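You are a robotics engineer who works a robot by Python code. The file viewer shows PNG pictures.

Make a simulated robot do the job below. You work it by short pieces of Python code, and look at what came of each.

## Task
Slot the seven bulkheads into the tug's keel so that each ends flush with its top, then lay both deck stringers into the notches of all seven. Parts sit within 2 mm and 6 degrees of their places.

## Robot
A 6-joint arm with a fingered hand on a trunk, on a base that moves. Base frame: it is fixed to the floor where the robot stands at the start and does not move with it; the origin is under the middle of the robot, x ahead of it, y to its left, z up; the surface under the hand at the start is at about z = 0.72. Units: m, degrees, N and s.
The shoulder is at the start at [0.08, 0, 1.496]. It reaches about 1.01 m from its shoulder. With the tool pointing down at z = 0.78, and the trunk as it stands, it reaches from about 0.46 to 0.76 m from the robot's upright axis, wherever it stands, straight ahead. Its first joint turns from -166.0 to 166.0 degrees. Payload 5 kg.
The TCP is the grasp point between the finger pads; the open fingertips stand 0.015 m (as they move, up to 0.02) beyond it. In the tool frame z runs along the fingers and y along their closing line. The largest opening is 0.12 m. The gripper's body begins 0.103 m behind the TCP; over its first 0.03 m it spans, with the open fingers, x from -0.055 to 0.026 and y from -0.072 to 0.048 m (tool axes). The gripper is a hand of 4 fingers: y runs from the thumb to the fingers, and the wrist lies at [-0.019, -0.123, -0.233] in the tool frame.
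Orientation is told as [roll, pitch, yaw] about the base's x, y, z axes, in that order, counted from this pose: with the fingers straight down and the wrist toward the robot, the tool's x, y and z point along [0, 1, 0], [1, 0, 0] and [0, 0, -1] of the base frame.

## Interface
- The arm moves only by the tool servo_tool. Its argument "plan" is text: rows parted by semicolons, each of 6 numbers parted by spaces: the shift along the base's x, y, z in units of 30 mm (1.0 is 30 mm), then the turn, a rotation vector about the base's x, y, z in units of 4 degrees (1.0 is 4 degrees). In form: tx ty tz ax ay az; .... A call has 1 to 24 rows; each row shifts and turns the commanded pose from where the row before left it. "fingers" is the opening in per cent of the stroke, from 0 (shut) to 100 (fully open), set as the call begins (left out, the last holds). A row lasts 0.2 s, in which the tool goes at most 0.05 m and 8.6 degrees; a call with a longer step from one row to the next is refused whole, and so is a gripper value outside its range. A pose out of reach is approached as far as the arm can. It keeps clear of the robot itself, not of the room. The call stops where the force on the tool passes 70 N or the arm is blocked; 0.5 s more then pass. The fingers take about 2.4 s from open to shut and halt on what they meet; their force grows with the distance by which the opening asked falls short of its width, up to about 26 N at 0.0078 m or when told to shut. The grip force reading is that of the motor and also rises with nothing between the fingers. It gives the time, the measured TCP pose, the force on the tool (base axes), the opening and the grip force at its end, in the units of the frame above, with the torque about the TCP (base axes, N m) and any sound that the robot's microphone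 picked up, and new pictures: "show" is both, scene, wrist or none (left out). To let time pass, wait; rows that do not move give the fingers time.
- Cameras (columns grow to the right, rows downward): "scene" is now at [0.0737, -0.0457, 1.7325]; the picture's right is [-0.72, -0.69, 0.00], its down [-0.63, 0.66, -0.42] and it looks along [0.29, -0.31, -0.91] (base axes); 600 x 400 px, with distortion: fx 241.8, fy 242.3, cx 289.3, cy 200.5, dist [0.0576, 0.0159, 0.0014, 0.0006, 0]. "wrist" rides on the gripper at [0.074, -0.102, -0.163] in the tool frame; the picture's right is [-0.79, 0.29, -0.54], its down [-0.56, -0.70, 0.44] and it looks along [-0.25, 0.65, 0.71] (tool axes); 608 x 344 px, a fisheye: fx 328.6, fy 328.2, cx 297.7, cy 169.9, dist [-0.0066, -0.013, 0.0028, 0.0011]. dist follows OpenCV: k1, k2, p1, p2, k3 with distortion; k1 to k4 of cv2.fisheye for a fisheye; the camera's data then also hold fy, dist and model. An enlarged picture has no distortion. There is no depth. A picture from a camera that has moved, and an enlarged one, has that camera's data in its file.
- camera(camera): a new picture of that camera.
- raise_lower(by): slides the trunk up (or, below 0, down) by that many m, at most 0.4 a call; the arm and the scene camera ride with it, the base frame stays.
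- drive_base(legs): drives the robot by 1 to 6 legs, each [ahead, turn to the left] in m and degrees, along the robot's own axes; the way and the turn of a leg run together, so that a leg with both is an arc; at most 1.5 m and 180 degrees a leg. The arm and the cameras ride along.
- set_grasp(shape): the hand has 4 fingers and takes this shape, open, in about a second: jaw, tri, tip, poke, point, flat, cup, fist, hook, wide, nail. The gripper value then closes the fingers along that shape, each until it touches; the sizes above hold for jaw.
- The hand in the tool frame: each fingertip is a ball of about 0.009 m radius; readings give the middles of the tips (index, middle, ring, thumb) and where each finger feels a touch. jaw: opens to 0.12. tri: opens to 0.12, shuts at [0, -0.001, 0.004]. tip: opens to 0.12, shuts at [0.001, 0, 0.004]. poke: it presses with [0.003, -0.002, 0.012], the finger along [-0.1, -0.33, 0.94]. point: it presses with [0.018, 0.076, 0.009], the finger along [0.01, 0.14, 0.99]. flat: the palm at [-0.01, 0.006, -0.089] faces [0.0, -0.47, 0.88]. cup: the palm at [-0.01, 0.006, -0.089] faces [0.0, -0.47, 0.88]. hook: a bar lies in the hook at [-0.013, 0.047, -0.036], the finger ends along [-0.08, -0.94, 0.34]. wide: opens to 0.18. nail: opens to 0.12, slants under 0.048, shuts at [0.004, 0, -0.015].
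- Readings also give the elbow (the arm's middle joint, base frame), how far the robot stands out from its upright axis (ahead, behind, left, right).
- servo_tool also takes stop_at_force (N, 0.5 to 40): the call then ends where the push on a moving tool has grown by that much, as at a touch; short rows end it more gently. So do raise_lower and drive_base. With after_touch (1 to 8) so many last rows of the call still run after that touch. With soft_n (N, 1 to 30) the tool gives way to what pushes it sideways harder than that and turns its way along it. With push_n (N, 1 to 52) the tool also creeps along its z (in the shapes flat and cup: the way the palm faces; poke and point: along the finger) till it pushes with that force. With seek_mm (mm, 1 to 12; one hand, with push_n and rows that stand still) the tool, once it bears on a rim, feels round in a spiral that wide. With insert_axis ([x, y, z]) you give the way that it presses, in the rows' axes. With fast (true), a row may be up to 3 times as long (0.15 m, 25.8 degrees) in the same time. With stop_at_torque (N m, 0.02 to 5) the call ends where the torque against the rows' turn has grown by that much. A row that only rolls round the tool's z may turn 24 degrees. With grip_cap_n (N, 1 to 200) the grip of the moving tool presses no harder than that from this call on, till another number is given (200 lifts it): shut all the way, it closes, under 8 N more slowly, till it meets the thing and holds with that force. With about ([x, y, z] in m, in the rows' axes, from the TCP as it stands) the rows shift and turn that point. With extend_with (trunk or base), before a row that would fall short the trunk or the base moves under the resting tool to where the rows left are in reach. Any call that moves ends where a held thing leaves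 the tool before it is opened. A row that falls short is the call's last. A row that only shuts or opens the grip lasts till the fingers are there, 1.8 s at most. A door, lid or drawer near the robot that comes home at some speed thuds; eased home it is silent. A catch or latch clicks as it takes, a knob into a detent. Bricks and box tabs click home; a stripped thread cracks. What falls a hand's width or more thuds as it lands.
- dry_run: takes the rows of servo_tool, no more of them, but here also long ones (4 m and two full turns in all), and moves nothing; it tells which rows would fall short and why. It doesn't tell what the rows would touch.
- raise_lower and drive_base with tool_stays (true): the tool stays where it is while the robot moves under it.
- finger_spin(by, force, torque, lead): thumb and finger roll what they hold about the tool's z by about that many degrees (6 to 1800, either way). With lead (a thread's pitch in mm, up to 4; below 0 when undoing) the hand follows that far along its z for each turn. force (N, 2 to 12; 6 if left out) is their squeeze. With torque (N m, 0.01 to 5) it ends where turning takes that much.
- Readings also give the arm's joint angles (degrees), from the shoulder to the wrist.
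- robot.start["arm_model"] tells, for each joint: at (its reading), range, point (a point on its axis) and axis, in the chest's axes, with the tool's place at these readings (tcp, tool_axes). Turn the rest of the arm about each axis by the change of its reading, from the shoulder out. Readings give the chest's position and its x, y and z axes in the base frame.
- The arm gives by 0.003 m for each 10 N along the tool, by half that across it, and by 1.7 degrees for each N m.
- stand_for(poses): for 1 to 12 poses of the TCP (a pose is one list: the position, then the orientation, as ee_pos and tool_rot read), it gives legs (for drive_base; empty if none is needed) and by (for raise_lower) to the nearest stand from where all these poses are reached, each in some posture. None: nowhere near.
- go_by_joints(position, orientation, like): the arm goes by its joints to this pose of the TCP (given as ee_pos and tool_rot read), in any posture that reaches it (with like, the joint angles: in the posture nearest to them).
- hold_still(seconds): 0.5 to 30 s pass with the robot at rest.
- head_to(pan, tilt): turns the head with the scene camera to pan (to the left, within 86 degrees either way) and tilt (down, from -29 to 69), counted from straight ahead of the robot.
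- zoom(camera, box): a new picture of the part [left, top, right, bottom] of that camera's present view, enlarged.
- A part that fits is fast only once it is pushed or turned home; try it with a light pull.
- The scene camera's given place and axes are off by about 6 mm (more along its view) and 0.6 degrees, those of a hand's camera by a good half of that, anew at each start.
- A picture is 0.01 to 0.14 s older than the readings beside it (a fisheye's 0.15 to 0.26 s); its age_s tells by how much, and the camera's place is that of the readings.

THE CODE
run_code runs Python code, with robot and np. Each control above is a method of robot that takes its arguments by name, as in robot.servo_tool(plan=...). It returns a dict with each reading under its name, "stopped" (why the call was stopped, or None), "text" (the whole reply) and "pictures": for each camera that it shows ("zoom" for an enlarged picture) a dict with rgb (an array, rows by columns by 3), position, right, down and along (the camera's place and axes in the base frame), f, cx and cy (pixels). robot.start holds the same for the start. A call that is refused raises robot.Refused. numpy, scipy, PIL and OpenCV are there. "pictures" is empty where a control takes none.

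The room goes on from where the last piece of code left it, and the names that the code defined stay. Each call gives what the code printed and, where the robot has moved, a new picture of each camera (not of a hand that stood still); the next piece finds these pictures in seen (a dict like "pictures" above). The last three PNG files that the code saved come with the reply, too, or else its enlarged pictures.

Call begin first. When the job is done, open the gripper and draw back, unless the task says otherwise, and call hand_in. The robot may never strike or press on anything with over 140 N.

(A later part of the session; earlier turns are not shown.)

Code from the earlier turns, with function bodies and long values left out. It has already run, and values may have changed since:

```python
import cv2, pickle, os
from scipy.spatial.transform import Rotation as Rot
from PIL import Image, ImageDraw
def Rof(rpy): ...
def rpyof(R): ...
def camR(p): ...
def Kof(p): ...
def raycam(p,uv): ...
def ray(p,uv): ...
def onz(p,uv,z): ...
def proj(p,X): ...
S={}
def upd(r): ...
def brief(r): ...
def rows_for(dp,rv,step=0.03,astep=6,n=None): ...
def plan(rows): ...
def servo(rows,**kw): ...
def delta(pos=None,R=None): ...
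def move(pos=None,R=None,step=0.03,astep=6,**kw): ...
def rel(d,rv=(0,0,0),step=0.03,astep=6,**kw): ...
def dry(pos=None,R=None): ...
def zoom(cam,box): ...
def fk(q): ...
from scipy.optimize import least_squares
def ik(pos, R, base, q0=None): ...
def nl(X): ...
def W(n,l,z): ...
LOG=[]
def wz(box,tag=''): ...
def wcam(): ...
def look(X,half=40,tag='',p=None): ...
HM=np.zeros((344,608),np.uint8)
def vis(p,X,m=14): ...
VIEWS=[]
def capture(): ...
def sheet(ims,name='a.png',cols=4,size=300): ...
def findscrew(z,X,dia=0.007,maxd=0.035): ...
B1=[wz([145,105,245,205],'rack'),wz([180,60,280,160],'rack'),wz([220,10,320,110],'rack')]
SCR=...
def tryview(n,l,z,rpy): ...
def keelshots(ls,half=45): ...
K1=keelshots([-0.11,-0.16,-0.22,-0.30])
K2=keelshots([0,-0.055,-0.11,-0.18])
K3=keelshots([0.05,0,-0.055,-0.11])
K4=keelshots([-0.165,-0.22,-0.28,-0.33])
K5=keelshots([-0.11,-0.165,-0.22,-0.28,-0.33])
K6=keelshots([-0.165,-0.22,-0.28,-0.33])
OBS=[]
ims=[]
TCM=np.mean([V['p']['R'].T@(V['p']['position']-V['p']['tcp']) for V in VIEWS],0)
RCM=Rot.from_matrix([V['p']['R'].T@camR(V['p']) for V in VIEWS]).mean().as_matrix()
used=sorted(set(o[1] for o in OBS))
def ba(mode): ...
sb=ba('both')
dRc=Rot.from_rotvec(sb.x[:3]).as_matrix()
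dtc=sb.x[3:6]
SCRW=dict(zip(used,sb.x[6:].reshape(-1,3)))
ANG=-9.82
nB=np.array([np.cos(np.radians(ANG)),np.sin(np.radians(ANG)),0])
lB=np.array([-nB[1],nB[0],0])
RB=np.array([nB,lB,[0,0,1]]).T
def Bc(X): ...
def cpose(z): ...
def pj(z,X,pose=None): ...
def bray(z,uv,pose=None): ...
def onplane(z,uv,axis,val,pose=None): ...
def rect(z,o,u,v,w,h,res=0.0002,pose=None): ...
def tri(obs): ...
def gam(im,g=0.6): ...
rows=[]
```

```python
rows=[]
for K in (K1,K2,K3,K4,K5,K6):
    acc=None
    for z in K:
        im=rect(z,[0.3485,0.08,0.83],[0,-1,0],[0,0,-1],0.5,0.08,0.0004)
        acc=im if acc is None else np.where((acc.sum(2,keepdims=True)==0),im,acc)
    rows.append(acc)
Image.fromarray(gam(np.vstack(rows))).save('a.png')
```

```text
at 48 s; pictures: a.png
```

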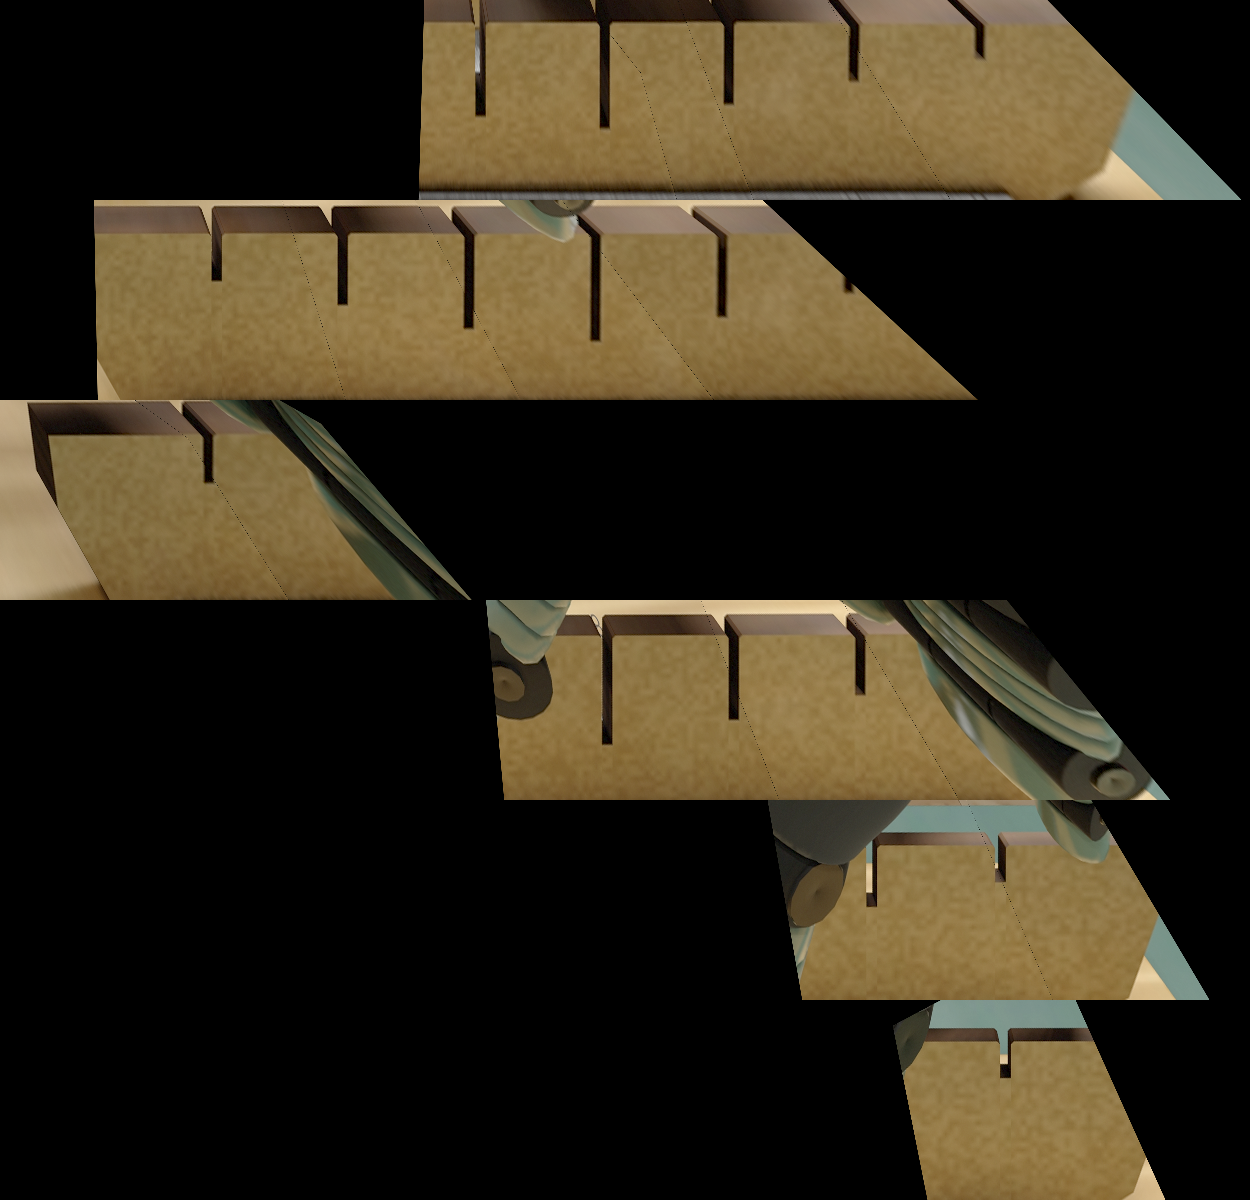

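```python
def gray(z):
    if 'g' not in z:
        im=z['rgb'].astype(np.float32)
        z['g']=cv2.GaussianBlur(np.log(im+12),(0,0),0.9)
    return z['g']
def samp(img,P):
    return cv2.remap(img,P[...,0].astype(np.float32),P[...,1].astype(np.float32),cv2.INTER_LINEAR)
def findedges(z,X,T,Nin,pose,Wd,pol=None,thr=0.02):
    # X pts, T tangents, Nin direction (3D) to the inside of the face; pol +1: inside brighter
    uv=pj(z,X,pose); t=pj(z,X+T*1e-3,pose)-uv; t/=np.linalg.norm(t,axis=1)[:,None]
    nn=np.c_[-t[:,1],t[:,0]]; sg=np.sign(np.sum((pj(z,X+Nin*1e-3,pose)-uv)*nn,1)); nn*=sg[:,None]
    H,Wi=z['rgb'].shape[:2]
    ok=(uv[:,0]>Wd+4)&(uv[:,0]<Wi-Wd-5)&(uv[:,1]>Wd+4)&(uv[:,1]<H-Wd-5)
    if not ok.any(): return ok,uv,nn,np.zeros(len(X))
    s=np.arange(-Wd-1,Wd+1.01,0.5); g=gray(z); prof=0
    for k in (-2,-1,0,1,2): prof=prof+samp(g,uv[:,None]+nn[:,None]*s[None,:,None]+t[:,None]*k*1.2)/5
    d=(prof[:,2:]-prof[:,:-2]); s=s[1:-1]
    mag=np.linalg.norm(d,axis=2)/np.sqrt(3)
    if pol is not None:
        pol=np.broadcast_to(pol,(len(X),)); mag=np.where(pol[:,None]==0,mag,d[...,:2].mean(2)*pol[:,None])
    sc=mag*np.exp(-0.5*(s/(1.2*Wd))**2)
    j=np.clip(sc.argmax(1),1,len(s)-2); i=np.arange(len(X))
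    a,b,c=mag[i,j-1],mag[i,j],mag[i,j+1]
    off=s[j]+0.5*np.clip(0.5*(a-c)/np.minimum(a-2*b+c,-1e-6),-1,1)
    ok&=(b>thr)&(b>=a)&(b>=c)
    return ok,uv+nn*off[:,None],nn,b
def seg(P0,P1,Nin,n,m=0.12):
    P0=np.array(P0,float);P1=np.array(P1,float); s=np.linspace(m,1-m,n)[:,None]; T=(P1-P0)/np.linalg.norm(P1-P0)
    return np.c_[P0+(P1-P0)*s,np.tile(T,(n,1)),np.tile(Nin,(n,1))]
def keelmodel(k):
    nK,yaw,zt,l0,sp,w,th=k[:7]; D=k[7:14]; E=[]
    for i in range(7):
        l=l0-sp*(i-3)
        E.append(np.c_[seg([0,l+w/2,zt-0.003],[0,l+w/2,zt-D[i]],[0,1,0],8),np.ones(8)])
        E.append(np.c_[seg([0,l-w/2,zt-0.003],[0,l-w/2,zt-D[i]],[0,-1,0],8),np.ones(8)])
        E.append(np.c_[seg([0,l+w/2,zt-D[i]],[0,l-w/2,zt-D[i]],[0,0,-1],3,0.35),np.ones(3)])
    for i in range(8):
        l=l0-sp*(i-3)
        E.append(np.c_[seg([0,l+0.004,zt],[0,l+sp-0.004,zt],[0,0,-1],10,0.05),np.ones(10)])
        E.append(np.c_[seg([-th,l+0.004,zt],[-th,l+sp-0.004,zt],[1,0,0],10,0.05),-np.ones(10)])
    E=np.vstack(E); E[:,0]+=nK+yaw*(E[:,1]+0.165); return E
def vkey(z): return tuple(np.round(z['position'],4))
def padj(pose,d): 
    R,t=pose; return Rot.from_rotvec(d[:3]).as_matrix()@R,t+d[3:]
KZ=K1+K2+K3+K4+K5+K6
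keys=sorted(set(vkey(V['p']) for V in VIEWS)); print(len(keys),all(vkey(z) in keys for z in KZ))
kp=np.r_[0.3462,0,0.8115,-0.1655,0.0525,0.0044,0.005,0.02,0.03,0.04,0.045,0.035,0.025,0.015]
def overlay(z,X,pose=None,meas=None,g=0.7):
    im=gam(z['rgb'],g).copy()
    for u,v in pj(z,X,pose):
        if abs(u)<5000 and abs(v)<5000: cv2.circle(im,(int(round(u*8)),int(round(v*8))),10,(0,255,255),-1,cv2.LINE_AA,3)
    if meas is not None:
        for u,v in meas: cv2.circle(im,(int(round(u*8)),int(round(v*8))),7,(255,0,0),-1,cv2.LINE_AA,3)
    return im
sheet([overlay(z,keelmodel(kp)[:,:3]) for z in (K1[1],K2[1],K3[1],K4[1],K5[1],K6[0])],cols=3,size=450)
```

```text
13 True
at 48 s; pictures: a.png
```

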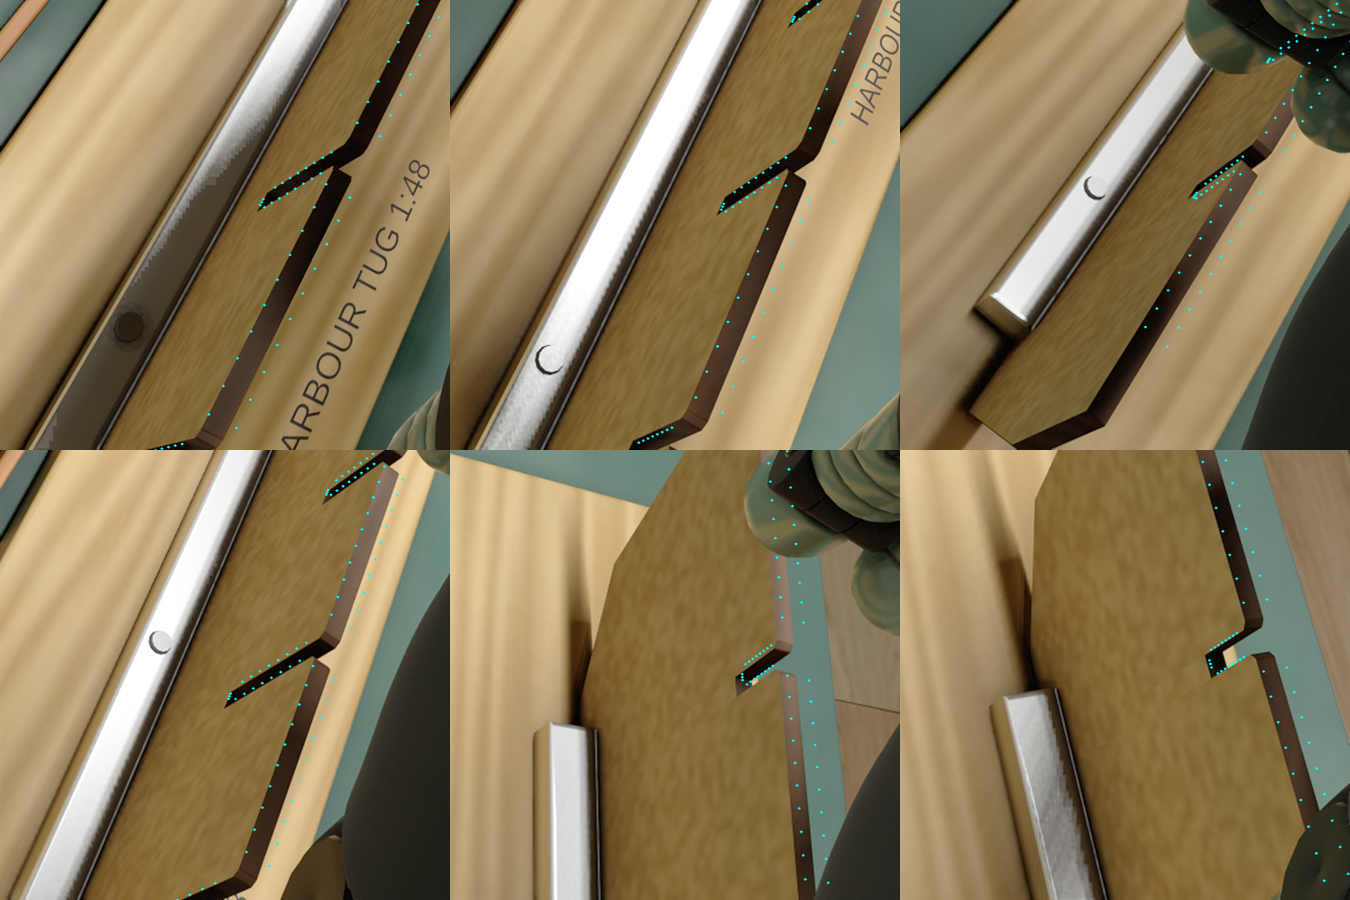

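```python
FW={vkey(V['p']):V['p'] for V in VIEWS}
def handfree(z,X,pose,mask=None):
    mask=HM if mask is None else mask
    w=FW[vkey(z)]; uv=np.round(pj(w,X,pose)).astype(int)
    return mask[np.clip(uv[:,1],0,343),np.clip(uv[:,0],0,607)]==0
def basepose(p):
    a=Rot.from_matrix([camR(p),p['R']@RCM]).mean().as_matrix(); t=(p['position']+p['tcp']+p['R']@TCM)/2
    return RB.T@a,Bc(t)
BP=[basepose(V['p']) for V in VIEWS]; vk=[vkey(V['p']) for V in VIEWS]; NV=len(VIEWS)
def unpack(x): return x[:6],x[6:20],x[20:20+3*len(used)].reshape(-1,3),x[20+3*len(used):].reshape(-1,6)
def poses(m,D):
    dR=Rot.from_rotvec(m[:3]).as_matrix()
    return [padj((R@dR,t+R@m[3:]),D[i]) for i,(R,t) in enumerate(BP)]
kp=np.r_[0.3462,0,0.8105,-0.1645,0.052,0.0044,0.0042,0.02,0.03,0.04,0.045,0.035,0.025,0.015]
x=np.r_[sb.x[:6],kp,Bc(sb.x[6:].reshape(-1,3)).ravel(),np.zeros(6*NV)]
for Wd in (12,8,4,3):
    m,k,Xs,D=unpack(x); PS=poses(m,D); E=keelmodel(k); M=[]
    for z in KZ:
        vi=vk.index(vkey(z)); ok,uv,nn,b=findedges(z,E[:,:3],E[:,3:6],E[:,6:9],PS[vi],Wd,E[:,9],0.08)
        ok&=handfree(z,E[:,:3],PS[vi]); M.append((z,vi,np.nonzero(ok)[0],uv[ok],nn[ok]))
    def f(x):
        m,k,Xs,D=unpack(x); PS=poses(m,D); E=keelmodel(k); out=[]
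        for z,vi,ii,uv,nn in M: out.append(np.sum((pj(z,E[ii,:3],PS[vi])-uv)*nn,1)/1.0)
        for vi,i,d in OBS:
            R,t=PS[vi]; c=(Xs[used.index(i)]-t)@R; out.append((c/np.linalg.norm(c)-d)*np.linalg.norm(c)/0.00015)
        out+= [m[:3]/0.005,m[3:]/0.0035,(D[:,:3]/np.radians(0.07)).ravel(),(D[:,3:]/0.0006).ravel()]
        return np.concatenate(out)
    s=least_squares(f,x,x_scale=0.001,loss='soft_l1',max_nfev=25); x=s.x
    ne=sum(len(a[2]) for a in M)
    m,k,Xs,D=unpack(x); print(Wd,ne,np.median(abs(s.fun[:ne])),k*1000)
print(np.degrees(m[:3]),m[3:]*1000); print(Xs); print(np.c_[np.degrees(D[:,:3]),D[:,3:]*1000].round(2))
PS=poses(m,D)
sheet([overlay(z,keelmodel(k)[:,:3],PS[vk.index(vkey(z))]) for z in (K1[1],K2[1],K3[1],K4[1],K5[1],K6[0])],cols=3,size=450)
```

```text
12 676 0.22969339733313687 [ 345.6194   -0.1845  808.0402 -165.2325   52.0371    4.068     3.8932   19.8559   29.7375   39.9291   45.11     35.1094   25.2518   14.9881]
8 744 0.21794082106306006 [ 345.6145   -0.2063  808.052  -165.3044   52.0464    4.0626    3.8916   19.7776   29.6834   39.8191   44.9317   34.8964   25.0665   14.9624]
4 732 0.20607608975599412 [ 345.6213   -0.1598  808.0846 -165.2921   52.0436    4.0797    3.8924   19.8065   29.7401   39.7774   44.8918   34.8653   25.0292   14.9717]
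3 713 0.194456595516672 [ 345.6141   -0.1728  808.0588 -165.2911   52.0418    4.0739    3.8919   19.8508   29.7666   39.7963   44.9201   34.8839   25.0448   15.0007]
[-0.1502  0.0738 -0.134 ] [ 0.9431  2.7723 -0.7479]
[[ 0.3847  0.0658  0.7295]
 [ 0.3036 -0.3924  0.7309]
 [ 0.3846 -0.3967  0.7281]
 [ 0.5827  0.0458  0.7244]
 [ 0.4706  0.0459  0.7247]
 [ 0.4708 -0.3765  0.7243]
 [ 0.5831 -0.3767  0.7241]]
[[-0.   -0.07  0.07  1.33 -0.09 -0.06]
 [-0.12 -0.   -0.04 -0.09  0.49  0.55]
 [ 0.03  0.01  0.07  0.04  0.29 -0.37]
 [-0.   -0.02 -0.01  0.14 -0.02  0.23]
 [-0.04  0.04  0.   -0.23 -0.24 -0.3 ]
 [-0.01  0.02  0.   -0.11 -0.09 -0.07]
 [ 0.02  0.    0.02  0.06  0.2  -0.09]
 [ 0.01 -0.01 -0.07  0.24  0.04 -0.65]
 [ 0.03 -0.03 -0.05  0.01 -0.51  0.29]
 [-0.01  0.    0.   -0.6  -0.43 -0.08]
 [-0.01  0.04  0.06  0.47  0.19  0.2 ]
 [-0.03  0.03 -0.03 -0.5  -0.4   0.47]
 [ 0.03  0.   -0.   -0.16  0.68 -0.12]]
at 48 s; pictures: a.png
```

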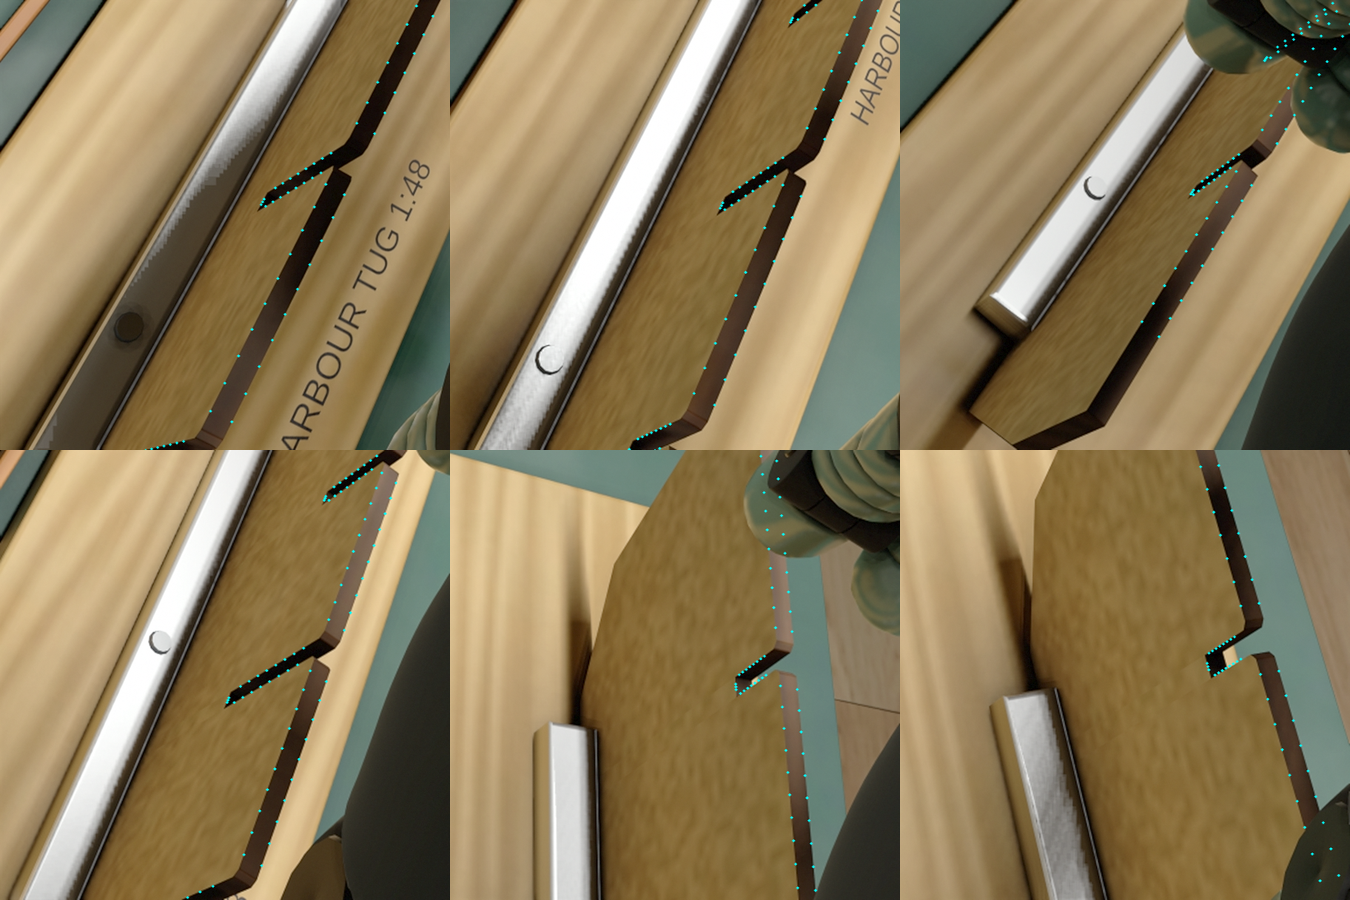

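```python
KP=k.copy(); MNT=m.copy(); dRc=Rot.from_rotvec(m[:3]).as_matrix(); dtc=m[3:].copy(); SCB=dict(zip(used,Xs))
POSE={vk[i]:PS[i] for i in range(NV)}
def cpose(z):
    kk=vkey(z)
    if kk in POSE: return POSE[kk]
    R,t=basepose(z); return R@dRc,t+R@dtc
a,b,c=LOG[0],LOG[1],LOG[2]
# top corners on the left face, far end
T=[]
for name,obs in [('b0 far',[(c,[128,298]),(B1[0],[75,141])]),('b0 near',[(c,[440,437]),(B1[0],[558,459])]),
                 ('b2 far',[(b,[109,232]),(B1[1],[134,55])]),('b2 near',[(b,[479,451]),(B1[1],[596,398])]),
                 ('b6 far',[(a,[259,159]),(B1[2],[282,28])]),('b6 near',[(a,[472,322]),(B1[2],[563,268])])]:
    print(name,*tri([bray(z,uv) for z,uv in obs]))
```

```text
b0 far [ 0.6131 -0.0109  0.7791] [np.float64(2.2662033673795037), np.float64(2.266203367379573)]
b0 near [ 0.5094 -0.0095  0.7808] [np.float64(2.2696367498647043), np.float64(2.2696367498646883)]
b2 far [ 0.62   -0.1155  0.7865] [np.float64(1.4806820497999598), np.float64(1.4806820497998365)]
b2 near [ 0.5012 -0.1127  0.789 ] [np.float64(1.7441315813959501), np.float64(1.744131581395835)]
b6 far [ 0.6142 -0.3246  0.7868] [np.float64(0.25960319622560385), np.float64(0.25960319622566896)]
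b6 near [ 0.5048 -0.3187  0.7901] [np.float64(0.292110665558962), np.float64(0.2921106655587684)]
at 48 s; pictures: none, as the robot has not moved
```

```python
YAW=-99.82
def still(): return upd(robot.hold_still(seconds=0.5))
def newview():
    still(); p=wcam(); FW[vkey(p)]=p; return p
def lookB(X,half=45,tag=''): return look(RB@np.array(X,float),half,tag)
def rackshots(js,half=50):
    out={}
    for j in js:
        X=[0.56,-0.0113-0.052*j,0.765]
        if vis(S['w'],RB@np.array(X)): out[j]=lookB(X,half,'rack')
    return out
RV=[]
r=move(W(0.40,-0.25,0.89),[0,0,YAW]); 
for (n,l,z,yw,js) in [(0.50,-0.20,0.87,YAW,[3,4,5,6]),(0.50,-0.09,0.87,YAW,[1,2,3,4,5,6]),(0.49,0.02,0.87,YAW,[0,1,2,3,4])]:
    d=dry(W(n,l,z),[0,0,yw]); print(d[:200])
    if not d.startswith('every'): continue
    r=move(W(n,l,z),[0,0,yw]); newview(); print(brief(S['r'])); RV.append(rackshots(js))
sheet([z['rgb'] for V in RV for z in V.values()],cols=5,size=300)
```

```text
every row is in reach
fingertips at the last pose, as now bent (base frame): [[0.454, -0.349, 0.866], [0.432, -0.347, 0.865], [0.411, -0.343, 0.87], [0.47, -0.212, 0.868]]
t=52.2 pos=[0.4574, -0.2818, 0.8706] rot=[-0.1, -0.1, -99.8] F=[0.3, -0.5, -0.2] M=[-0.02, 0.01, 0.0] w=0.1199 gf=0.0 q=[4.6, 11.2, 0.0, 85.3, -36.9, -92.1, 82.0] stop=None
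every row is in reach
fingertips at the last pose, as now bent (base frame): [[0.475, -0.242, 0.865], [0.453, -0.239, 0.864], [0.431, -0.235, 0.869], [0.49, -0.105, 0.867]]
t=54.0 pos=[0.4776, -0.172, 0.8693] rot=[-0.1, -0.1, -99.8] F=[-0.6, 0.1, -0.3] M=[0.01, 0.01, 0.02] w=0.1199 gf=0.0 q=[-9.3, 11.9, 0.0, 84.1, -37.2, -100.1, 93.3] stop=None
every row is in reach
fingertips at the last pose, as now bent (base frame): [[0.483, -0.134, 0.867], [0.461, -0.131, 0.866], [0.439, -0.128, 0.871], [0.498, 0.003, 0.869]]
t=55.9 pos=[0.4877, -0.0655, 0.8711] rot=[-0.1, -0.1, -99.8] F=[-0.1, 0.5, -0.4] M=[-0.01, 0.04, 0.0] w=0.1199 gf=0.1 q=[-22.2, 14.9, 0.0, 80.3, -35.9, -107.1, 104.5] stop=None
at 56 s; pictures: scene, wrist, a.png
```

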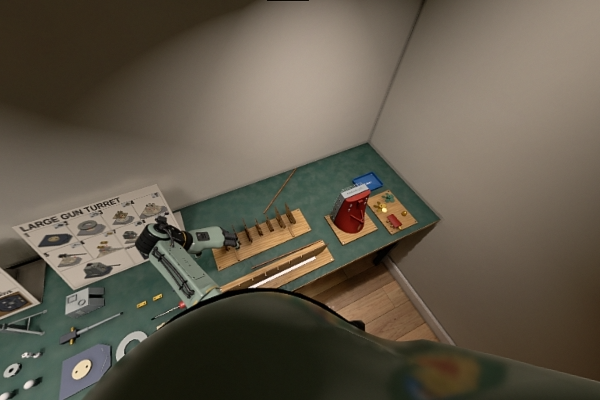

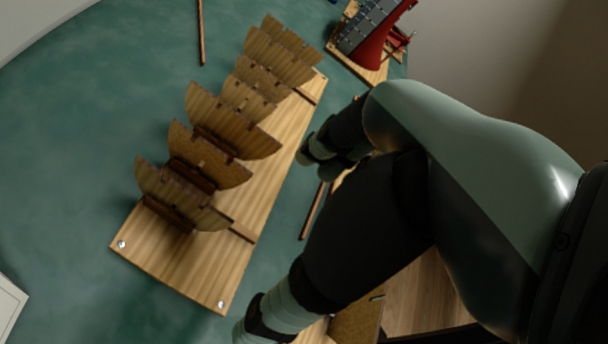

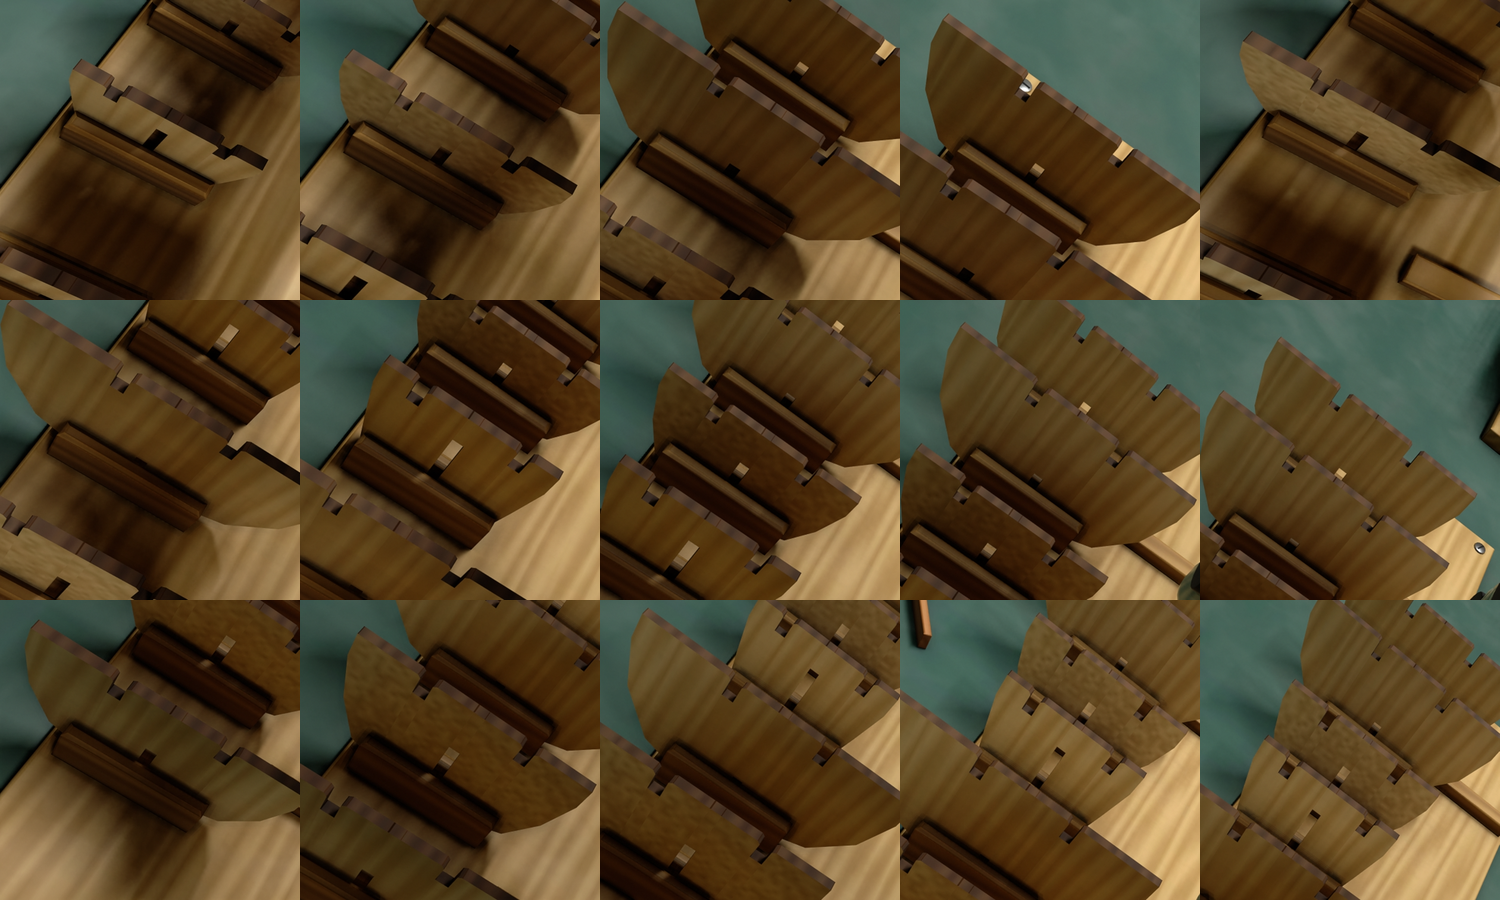

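```python
tiles=[]
for j in range(7):
    row=[]
    for V in RV:
        if j in V: im=gam(rect(V[j],[0.63,-0.0093-0.052*j+0.002,0.80],[-1,0,0],[0,0,-1],0.14,0.075,0.0003))
        else: im=np.zeros((250,467,3),np.uint8)
        im=im.copy()
        for zz in range(0,76,10): cv2.line(im,(0,int(zz/0.3)),(12,int(zz/0.3)),(0,255,255),1)
        row.append(im)
    tiles.append(np.hstack(row))
Image.fromarray(np.vstack(tiles)).save('a.png')
```

```text
at 56 s; pictures: a.png
```

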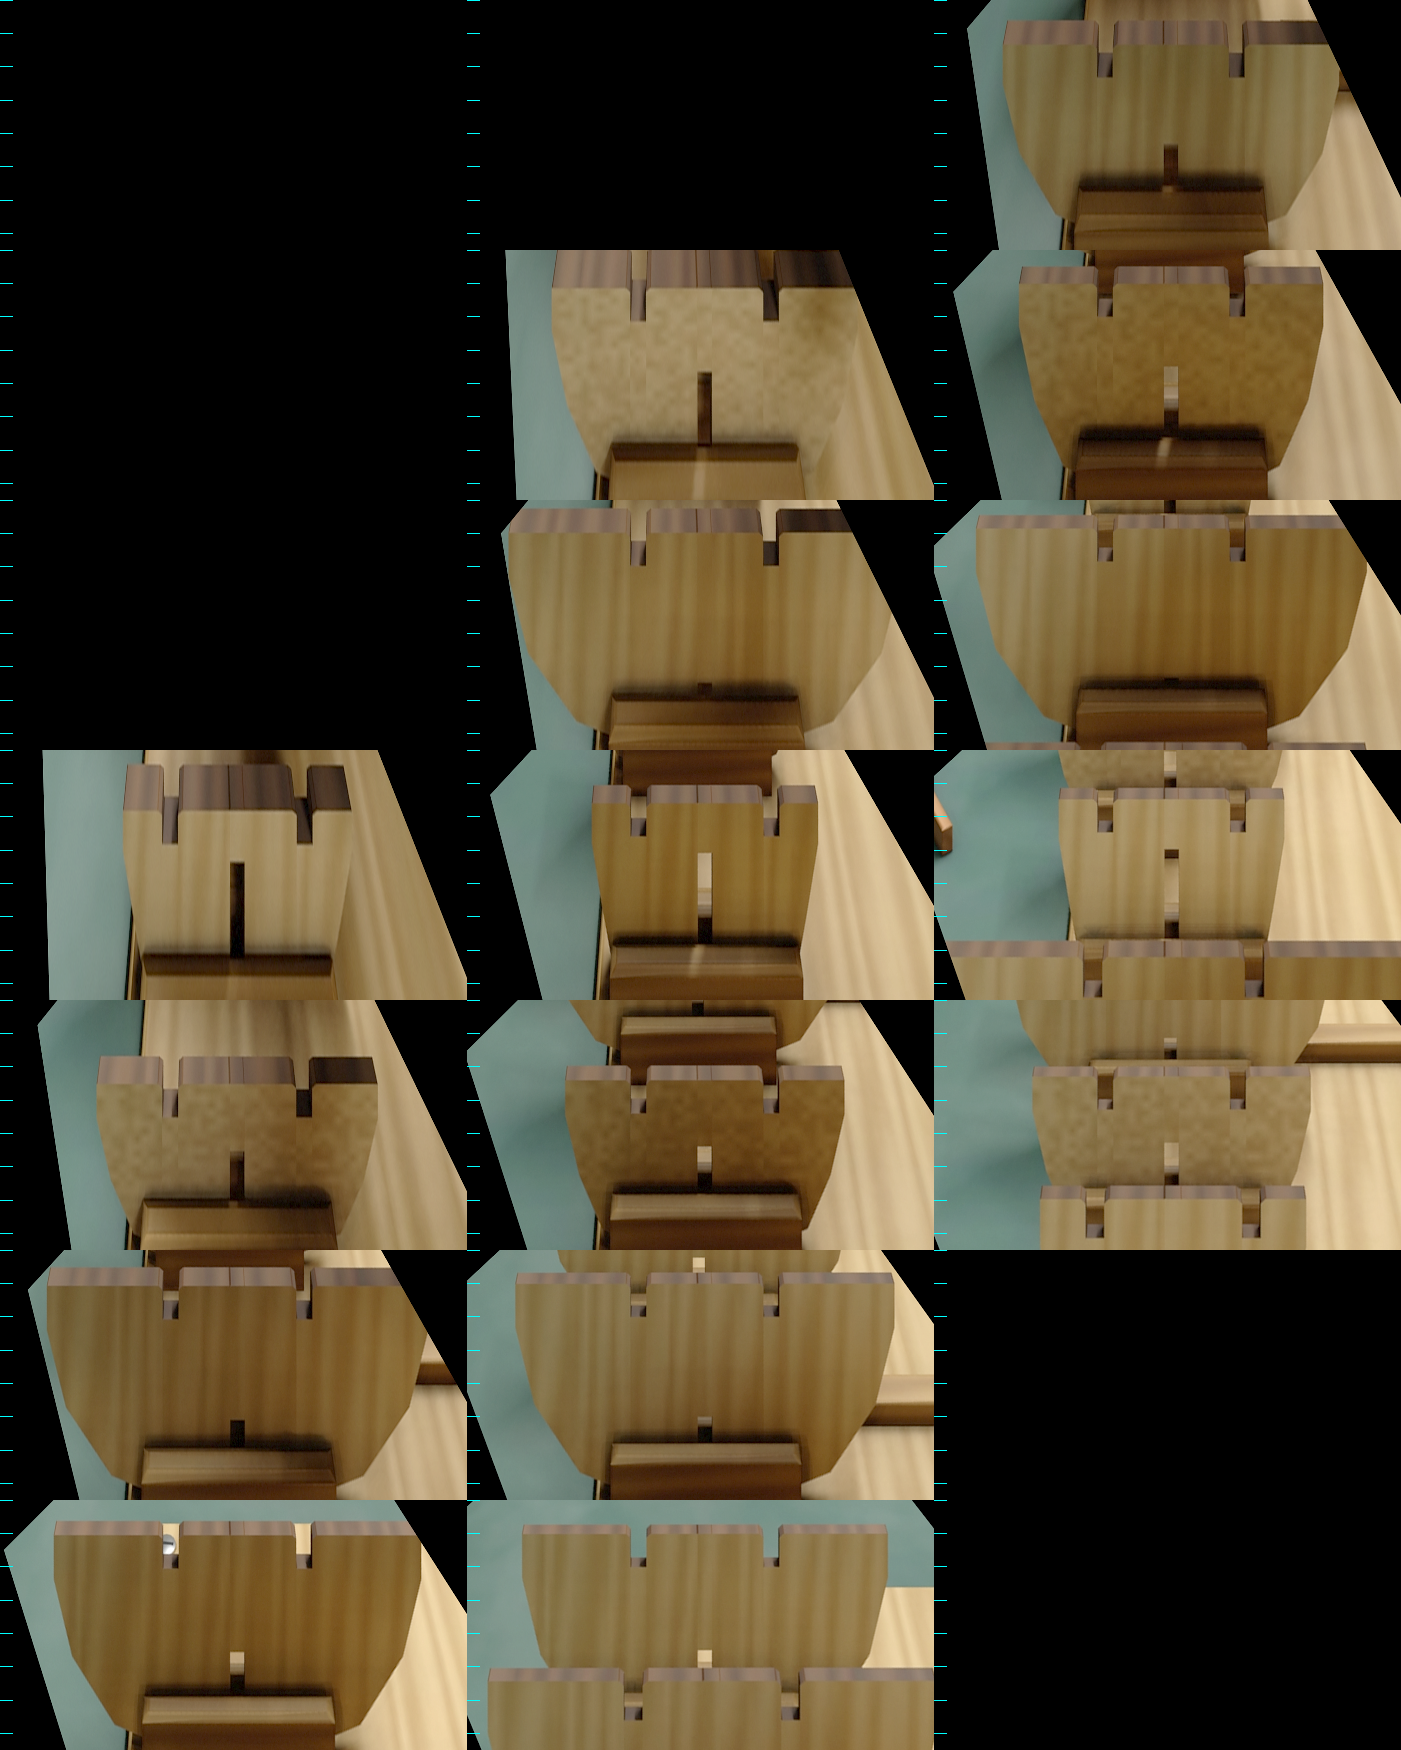

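```python
def gray(z):
    if 'g2' not in z:
        im=z['rgb'].astype(np.float32)
        z['g2']=cv2.GaussianBlur(np.sqrt(im+4)/4.5,(0,0),0.9)
    return z['g2']
def bmodel(hw,web,slotlen=0.012,nw=0.0046,nd=0.010,sw=0.0042,th=0.004,nu=0.020):
    f=th/2; E=[]
    for s in (1,-1):
        E.append(seg([s*(nu+0.004),f,0],[s*hw,f,0],[0,0,-1],7,0.1))
        E.append(seg([s*(nu+0.004),-f,0],[s*hw,-f,0],[0,1,0],7,0.1))
        E.append(seg([s*0.003,f,0],[s*(nu-0.004),f,0],[0,0,-1],4,0.1))
        E.append(seg([s*0.003,-f,0],[s*(nu-0.004),-f,0],[0,1,0],4,0.1))
        E.append(seg([s*hw,f,-0.001],[s*hw,f,-0.009],[-s,0,0],4,0.1))
        E.append(seg([s*(nu+nw/2),f,-0.002],[s*(nu+nw/2),f,-nd],[s,0,0],4,0.15))
        E.append(seg([s*(nu-nw/2),f,-0.002],[s*(nu-nw/2),f,-nd],[-s,0,0],4,0.15))
        E.append(seg([s*nu-nw/2,f,-nd],[s*nu+nw/2,f,-nd],[0,0,-1],3,0.3))
        E.append(seg([s*sw/2,f,-web],[s*sw/2,f,-web-slotlen],[s,0,0],6,0.15))
    E.append(seg([-sw/2,f,-web],[sw/2,f,-web],[0,0,1],3,0.3))
    return np.vstack(E)
def xf(E,p6):
    R=Rot.from_rotvec(p6[3:6]).as_matrix(); return np.c_[E[:,:3]@R.T+p6[:3],E[:,3:6]@R.T,E[:,6:9]@R.T]
WEB=np.array([30,25,45,15,20,40,35])/1000; HW=np.array([101,91,117.5,68,84,114,110])/2000
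ZT=0.8-np.array([46,35,29,53,80,34,34])*0.0003
SL=[0.010,0.016,0.003,0.024,0.012,0.007,0.010]
rk=sorted(set(vkey(z) for V in RV for z in V.values()))
y=np.r_[np.ravel([[0.5588,-0.0093-0.052*j,ZT[j],0,0,0,HW[j],WEB[j]] for j in range(7)]),0.0046,0.010,0.0042,0.004,0.02,np.zeros(6*len(rk))]
RZ=[(j,z) for V in RV for j,z in V.items()]+[(j+1,z) for V in RV for j,z in V.items() if j<6]
def bE(y,j): return xf(bmodel(y[8*j+6],y[8*j+7],SL[j],*y[56:61]),y[8*j:8*j+6])
for Wd in (7,5,3):
    M=[]
    for j,z in RZ:
        vi=rk.index(vkey(z)); ps=padj(cpose(z),y[61+6*vi:67+6*vi]); E=bE(y,j)
        ok,uv,nn,b_=findedges(z,E[:,:3],E[:,3:6],E[:,6:9],ps,Wd,None,0.05); M.append((j,z,vi,np.nonzero(ok)[0],uv[ok],nn[ok],cpose(z)))
    def f(y):
        Es=[bE(y,j) for j in range(7)]; out=[]
        for j,z,vi,ii,uv,nn,cp in M: out.append(np.sum((pj(z,Es[j][ii,:3],padj(cp,y[61+6*vi:67+6*vi]))-uv)*nn,1)/0.7)
        D=y[61:].reshape(-1,6); Bp=y[:56].reshape(7,8)
        out+=[(D[:,:3]/np.radians(0.06)).ravel(),(D[:,3:]/0.0005).ravel(),(Bp[:,3:6]/np.radians(1)).ravel()]
        return np.concatenate(out)
    s=least_squares(f,y,x_scale=0.001,loss='soft_l1',max_nfev=15); y=s.x
    print(Wd,np.median(abs(s.fun)))
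Bp=y[:56].reshape(7,8).copy(); print(np.c_[Bp[:,:3]*1000,np.degrees(Bp[:,3:6]),Bp[:,6:]*1000].round(2)); print(y[56:61]*1000); print(y[61:].reshape(-1,6)*1000)
sheet([overlay(z,bE(y,j)[:,:3],padj(cpose(z),y[61+6*rk.index(vkey(z)):][:6])) for j,z in RZ[:15:2]],cols=4,size=400)
```

```text
7 0.2116098242296217
5 0.19493847358428912
3 0.18428523607611608
[[ 559.19   -9.64  785.69    0.06    0.1    -0.09   50.62   30.21]
 [ 559.07  -61.08  789.96    0.2    -0.03   -0.04   45.65   24.7 ]
 [ 559.02 -112.68  791.96    0.06    0.07   -0.06   58.53   44.63]
 [ 558.94 -164.44  785.82   -0.05   -0.05    0.01   33.77   14.96]
 [ 558.92 -216.18  777.77   -0.1    -0.      0.01   41.68   19.86]
 [ 558.88 -267.95  791.56    0.02    0.02    0.     56.6    39.74]
 [ 558.8  -320.03  791.22   -0.12   -0.1     0.15   54.7    34.8 ]]
[ 4.691   9.8925  4.2744  3.9902 19.8468]
[[-1.5804  0.6398  0.3585 -0.0595  0.0748 -0.4136]
 [ 0.3676 -0.2553 -0.3438  0.0832 -0.1572  0.4482]
 [ 0.4021 -0.309   0.0094 -0.023   0.0769 -0.0151]]
at 56 s; pictures: a.png
```

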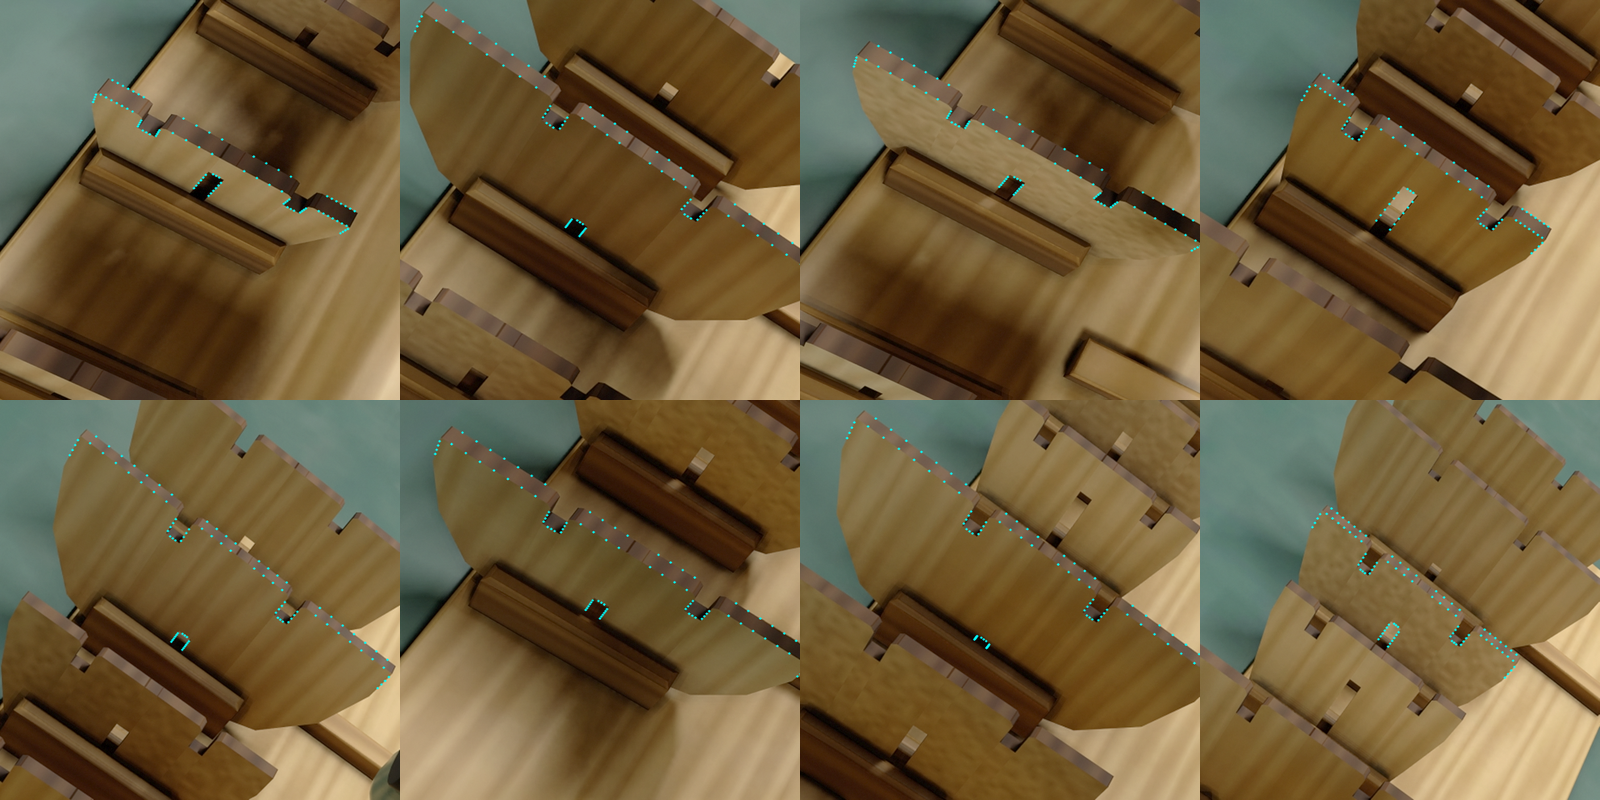

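```python
def fing(pct,n=4,**kw): return servo([np.zeros(6)]*n,fingers=pct,**kw)
ims=[]
r=robot.head_to(pan=0,tilt=55)
for sh in ('tri','tip'):
    r=upd(robot.set_grasp(shape=sh)); print(sh,r['fingertips'],r['grip_width'])
    for pct in (20,3):
        r=fing(pct,n=12); r=still(); print(pct,r['fingertips'],r['grip_width'],r['gripper_force'])
    ims.append(robot.camera(camera='wrist')['pictures']['wrist']['rgb'])
    sc=robot.camera(camera='scene')['pictures']['scene']; u,v=proj(sc,S['p']+[0,0,0.04])[0]
    ims.append(cv2.resize(zoom('scene',[u-45,v-30,u+45,v+30])['rgb'],(608,344)))
Image.fromarray(gam(np.vstack([np.hstack(ims[:2]),np.hstack(ims[2:])]),0.7)).save('a.png')
```

```text
tri [[0.0108, 0.0678, 0.0042], [-0.0109, 0.0696, 0.0039], [-0.0334, -0.0094, -0.06], [0.0002, -0.0699, 0.001]] 0.1183
20 [[0.0101, 0.0208, 0.0052], [-0.0114, 0.0212, 0.0052], [-0.0334, -0.0077, -0.0653], [-0.0001, -0.0221, 0.0038]] 0.0221 0.0
3 [[0.0105, 0.0111, 0.0047], [-0.0107, 0.0099, 0.0051], [-0.0332, -0.0076, -0.0662], [-0.0005, -0.0121, 0.0032]] 0.0032 0.1
tip [[0.0025, 0.0682, 0.0035], [-0.0116, -0.0064, -0.0533], [-0.0332, -0.0076, -0.0662], [-0.0011, -0.0681, 0.0029]] 0.1155
20 [[0.001, 0.0207, 0.0053], [-0.0113, -0.0035, -0.0547], [-0.0332, -0.0076, -0.0662], [0.0002, -0.0229, 0.0038]] 0.0238 0.0
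3 [[0.0022, 0.0097, 0.0053], [-0.0113, -0.0037, -0.0557], [-0.0332, -0.0076, -0.0662], [0.0003, -0.0123, 0.0047]] 0.0016 0.0
at 76 s; pictures: scene, wrist, a.png
```

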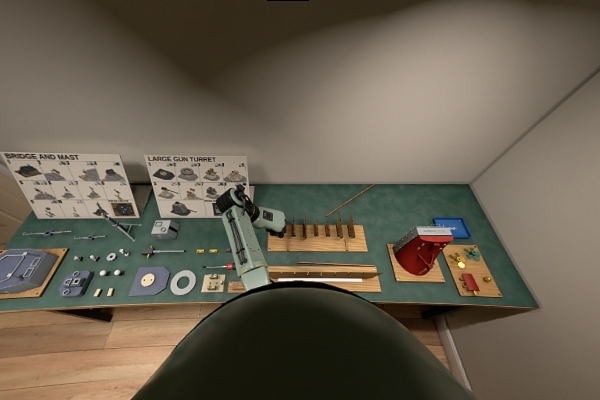

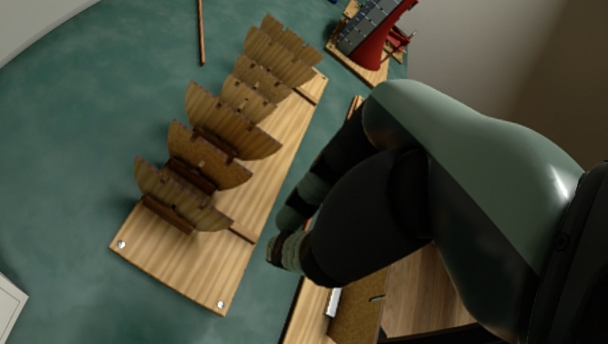

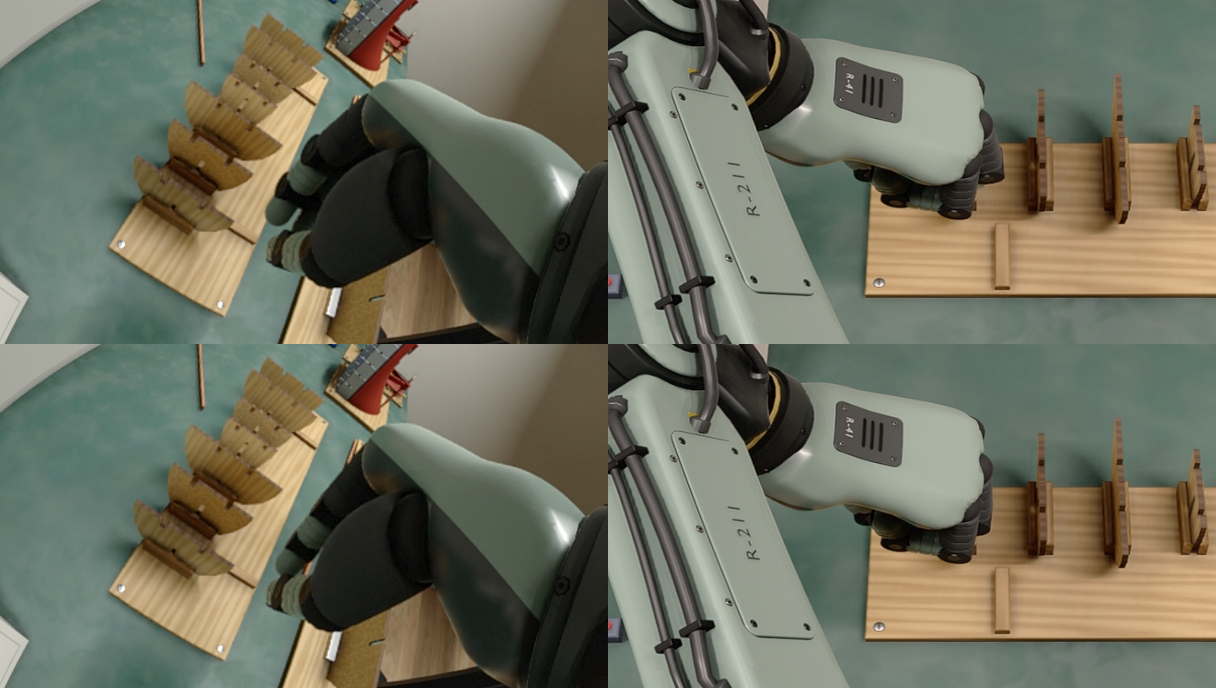

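```python
RACK=np.array([[0.5588,-0.0094-0.052*j,zt] for j,zt in enumerate([0.7843,0.7883,0.7903,0.7842,0.7761,0.7900,0.7897])])
HW=Bp[:,6]/0.993; HB=np.array([60,64,66,60,52,66,66])/1000
SLOT=np.array([[0.3436,-0.1653-0.052*(i-3),0.808] for i in range(7)])
TGT=[1,5,3,6,0,2,4]
def drypath(pts,R=None):
    rows=[]; p=S['p'].copy(); first=True
    for P in pts:
        dp=RB@np.array(P)-p; p=p+dp
        rv=delta(None,R)[1] if first else np.zeros(3); first=False
        rows+=rows_for(dp,rv,n=3)
    return robot.dry_run(plan=plan(rows))['text'].split('\nfingertips')[0]
for j in range(7):
    a_=RACK[j]+[-0.025,0,-0.008]; b_=SLOT[TGT[j]]+[-0.025,0,-0.008]
    print(j,drypath([[a_[0],a_[1],0.88],a_,[a_[0],a_[1],0.88],[b_[0],b_[1],0.88],b_],[0,0,YAW]))
```

```text
0 every row is in reach
1 every row is in reach
2 every row is in reach
3 every row is in reach
4 every row is in reach
5 every row is in reach
6 every row is in reach
at 76 s; pictures: scene, wrist
```

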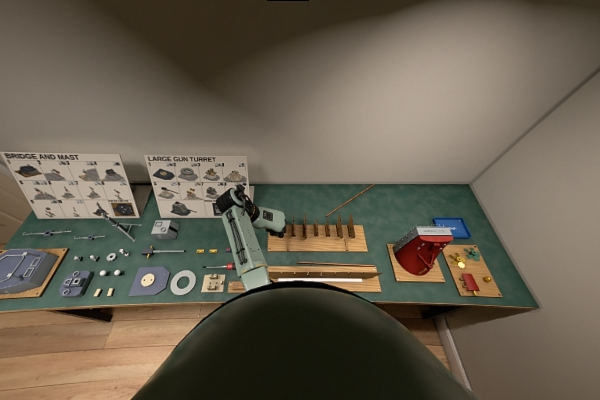

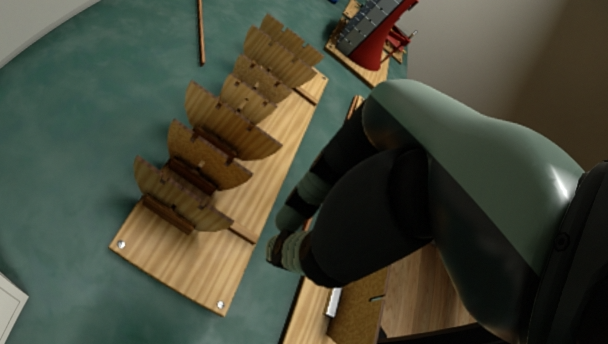

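```python
RTC=RCM@dRc; TTC=TCM+RCM@dtc   # camera in tool frame
print(RTC,TTC)
r=upd(robot.set_grasp(shape='tri')); r=fing(17,n=12); p=newview(); print(S['r']['fingertips'],S['r']['grip_width'])
def tipoverlay(z,tips):
    im=gam(z['rgb'],0.6).copy()
    for t in tips:
        t=np.array(t); d=t-TTC; d/=np.linalg.norm(d); e1=np.cross(d,[1,0,0]); e1/=np.linalg.norm(e1); e2=np.cross(d,e1)
        a=np.linspace(0,2*np.pi,40)[:,None]
        for u,v in pj(z,t+0.009*(np.cos(a)*e1+np.sin(a)*e2),(RTC,TTC)): cv2.circle(im,(int(u),int(v)),1,(255,0,255),-1)
    return im
z=wz([240,175,330,295])
Image.fromarray(tipoverlay(z,S['r']['fingertips'])).save('a.png')
```

```text
[[-0.7872 -0.5615 -0.255 ]
 [ 0.2891 -0.7013  0.6516]
 [-0.5447  0.4392  0.7144]] [ 0.0704 -0.1046 -0.1624]
[[0.0109, 0.0186, 0.0053], [-0.0114, 0.0192, 0.005], [-0.0332, -0.0076, -0.0662], [0.0003, -0.0196, 0.004]] 0.0194
at 82 s; pictures: scene, wrist, a.png
```

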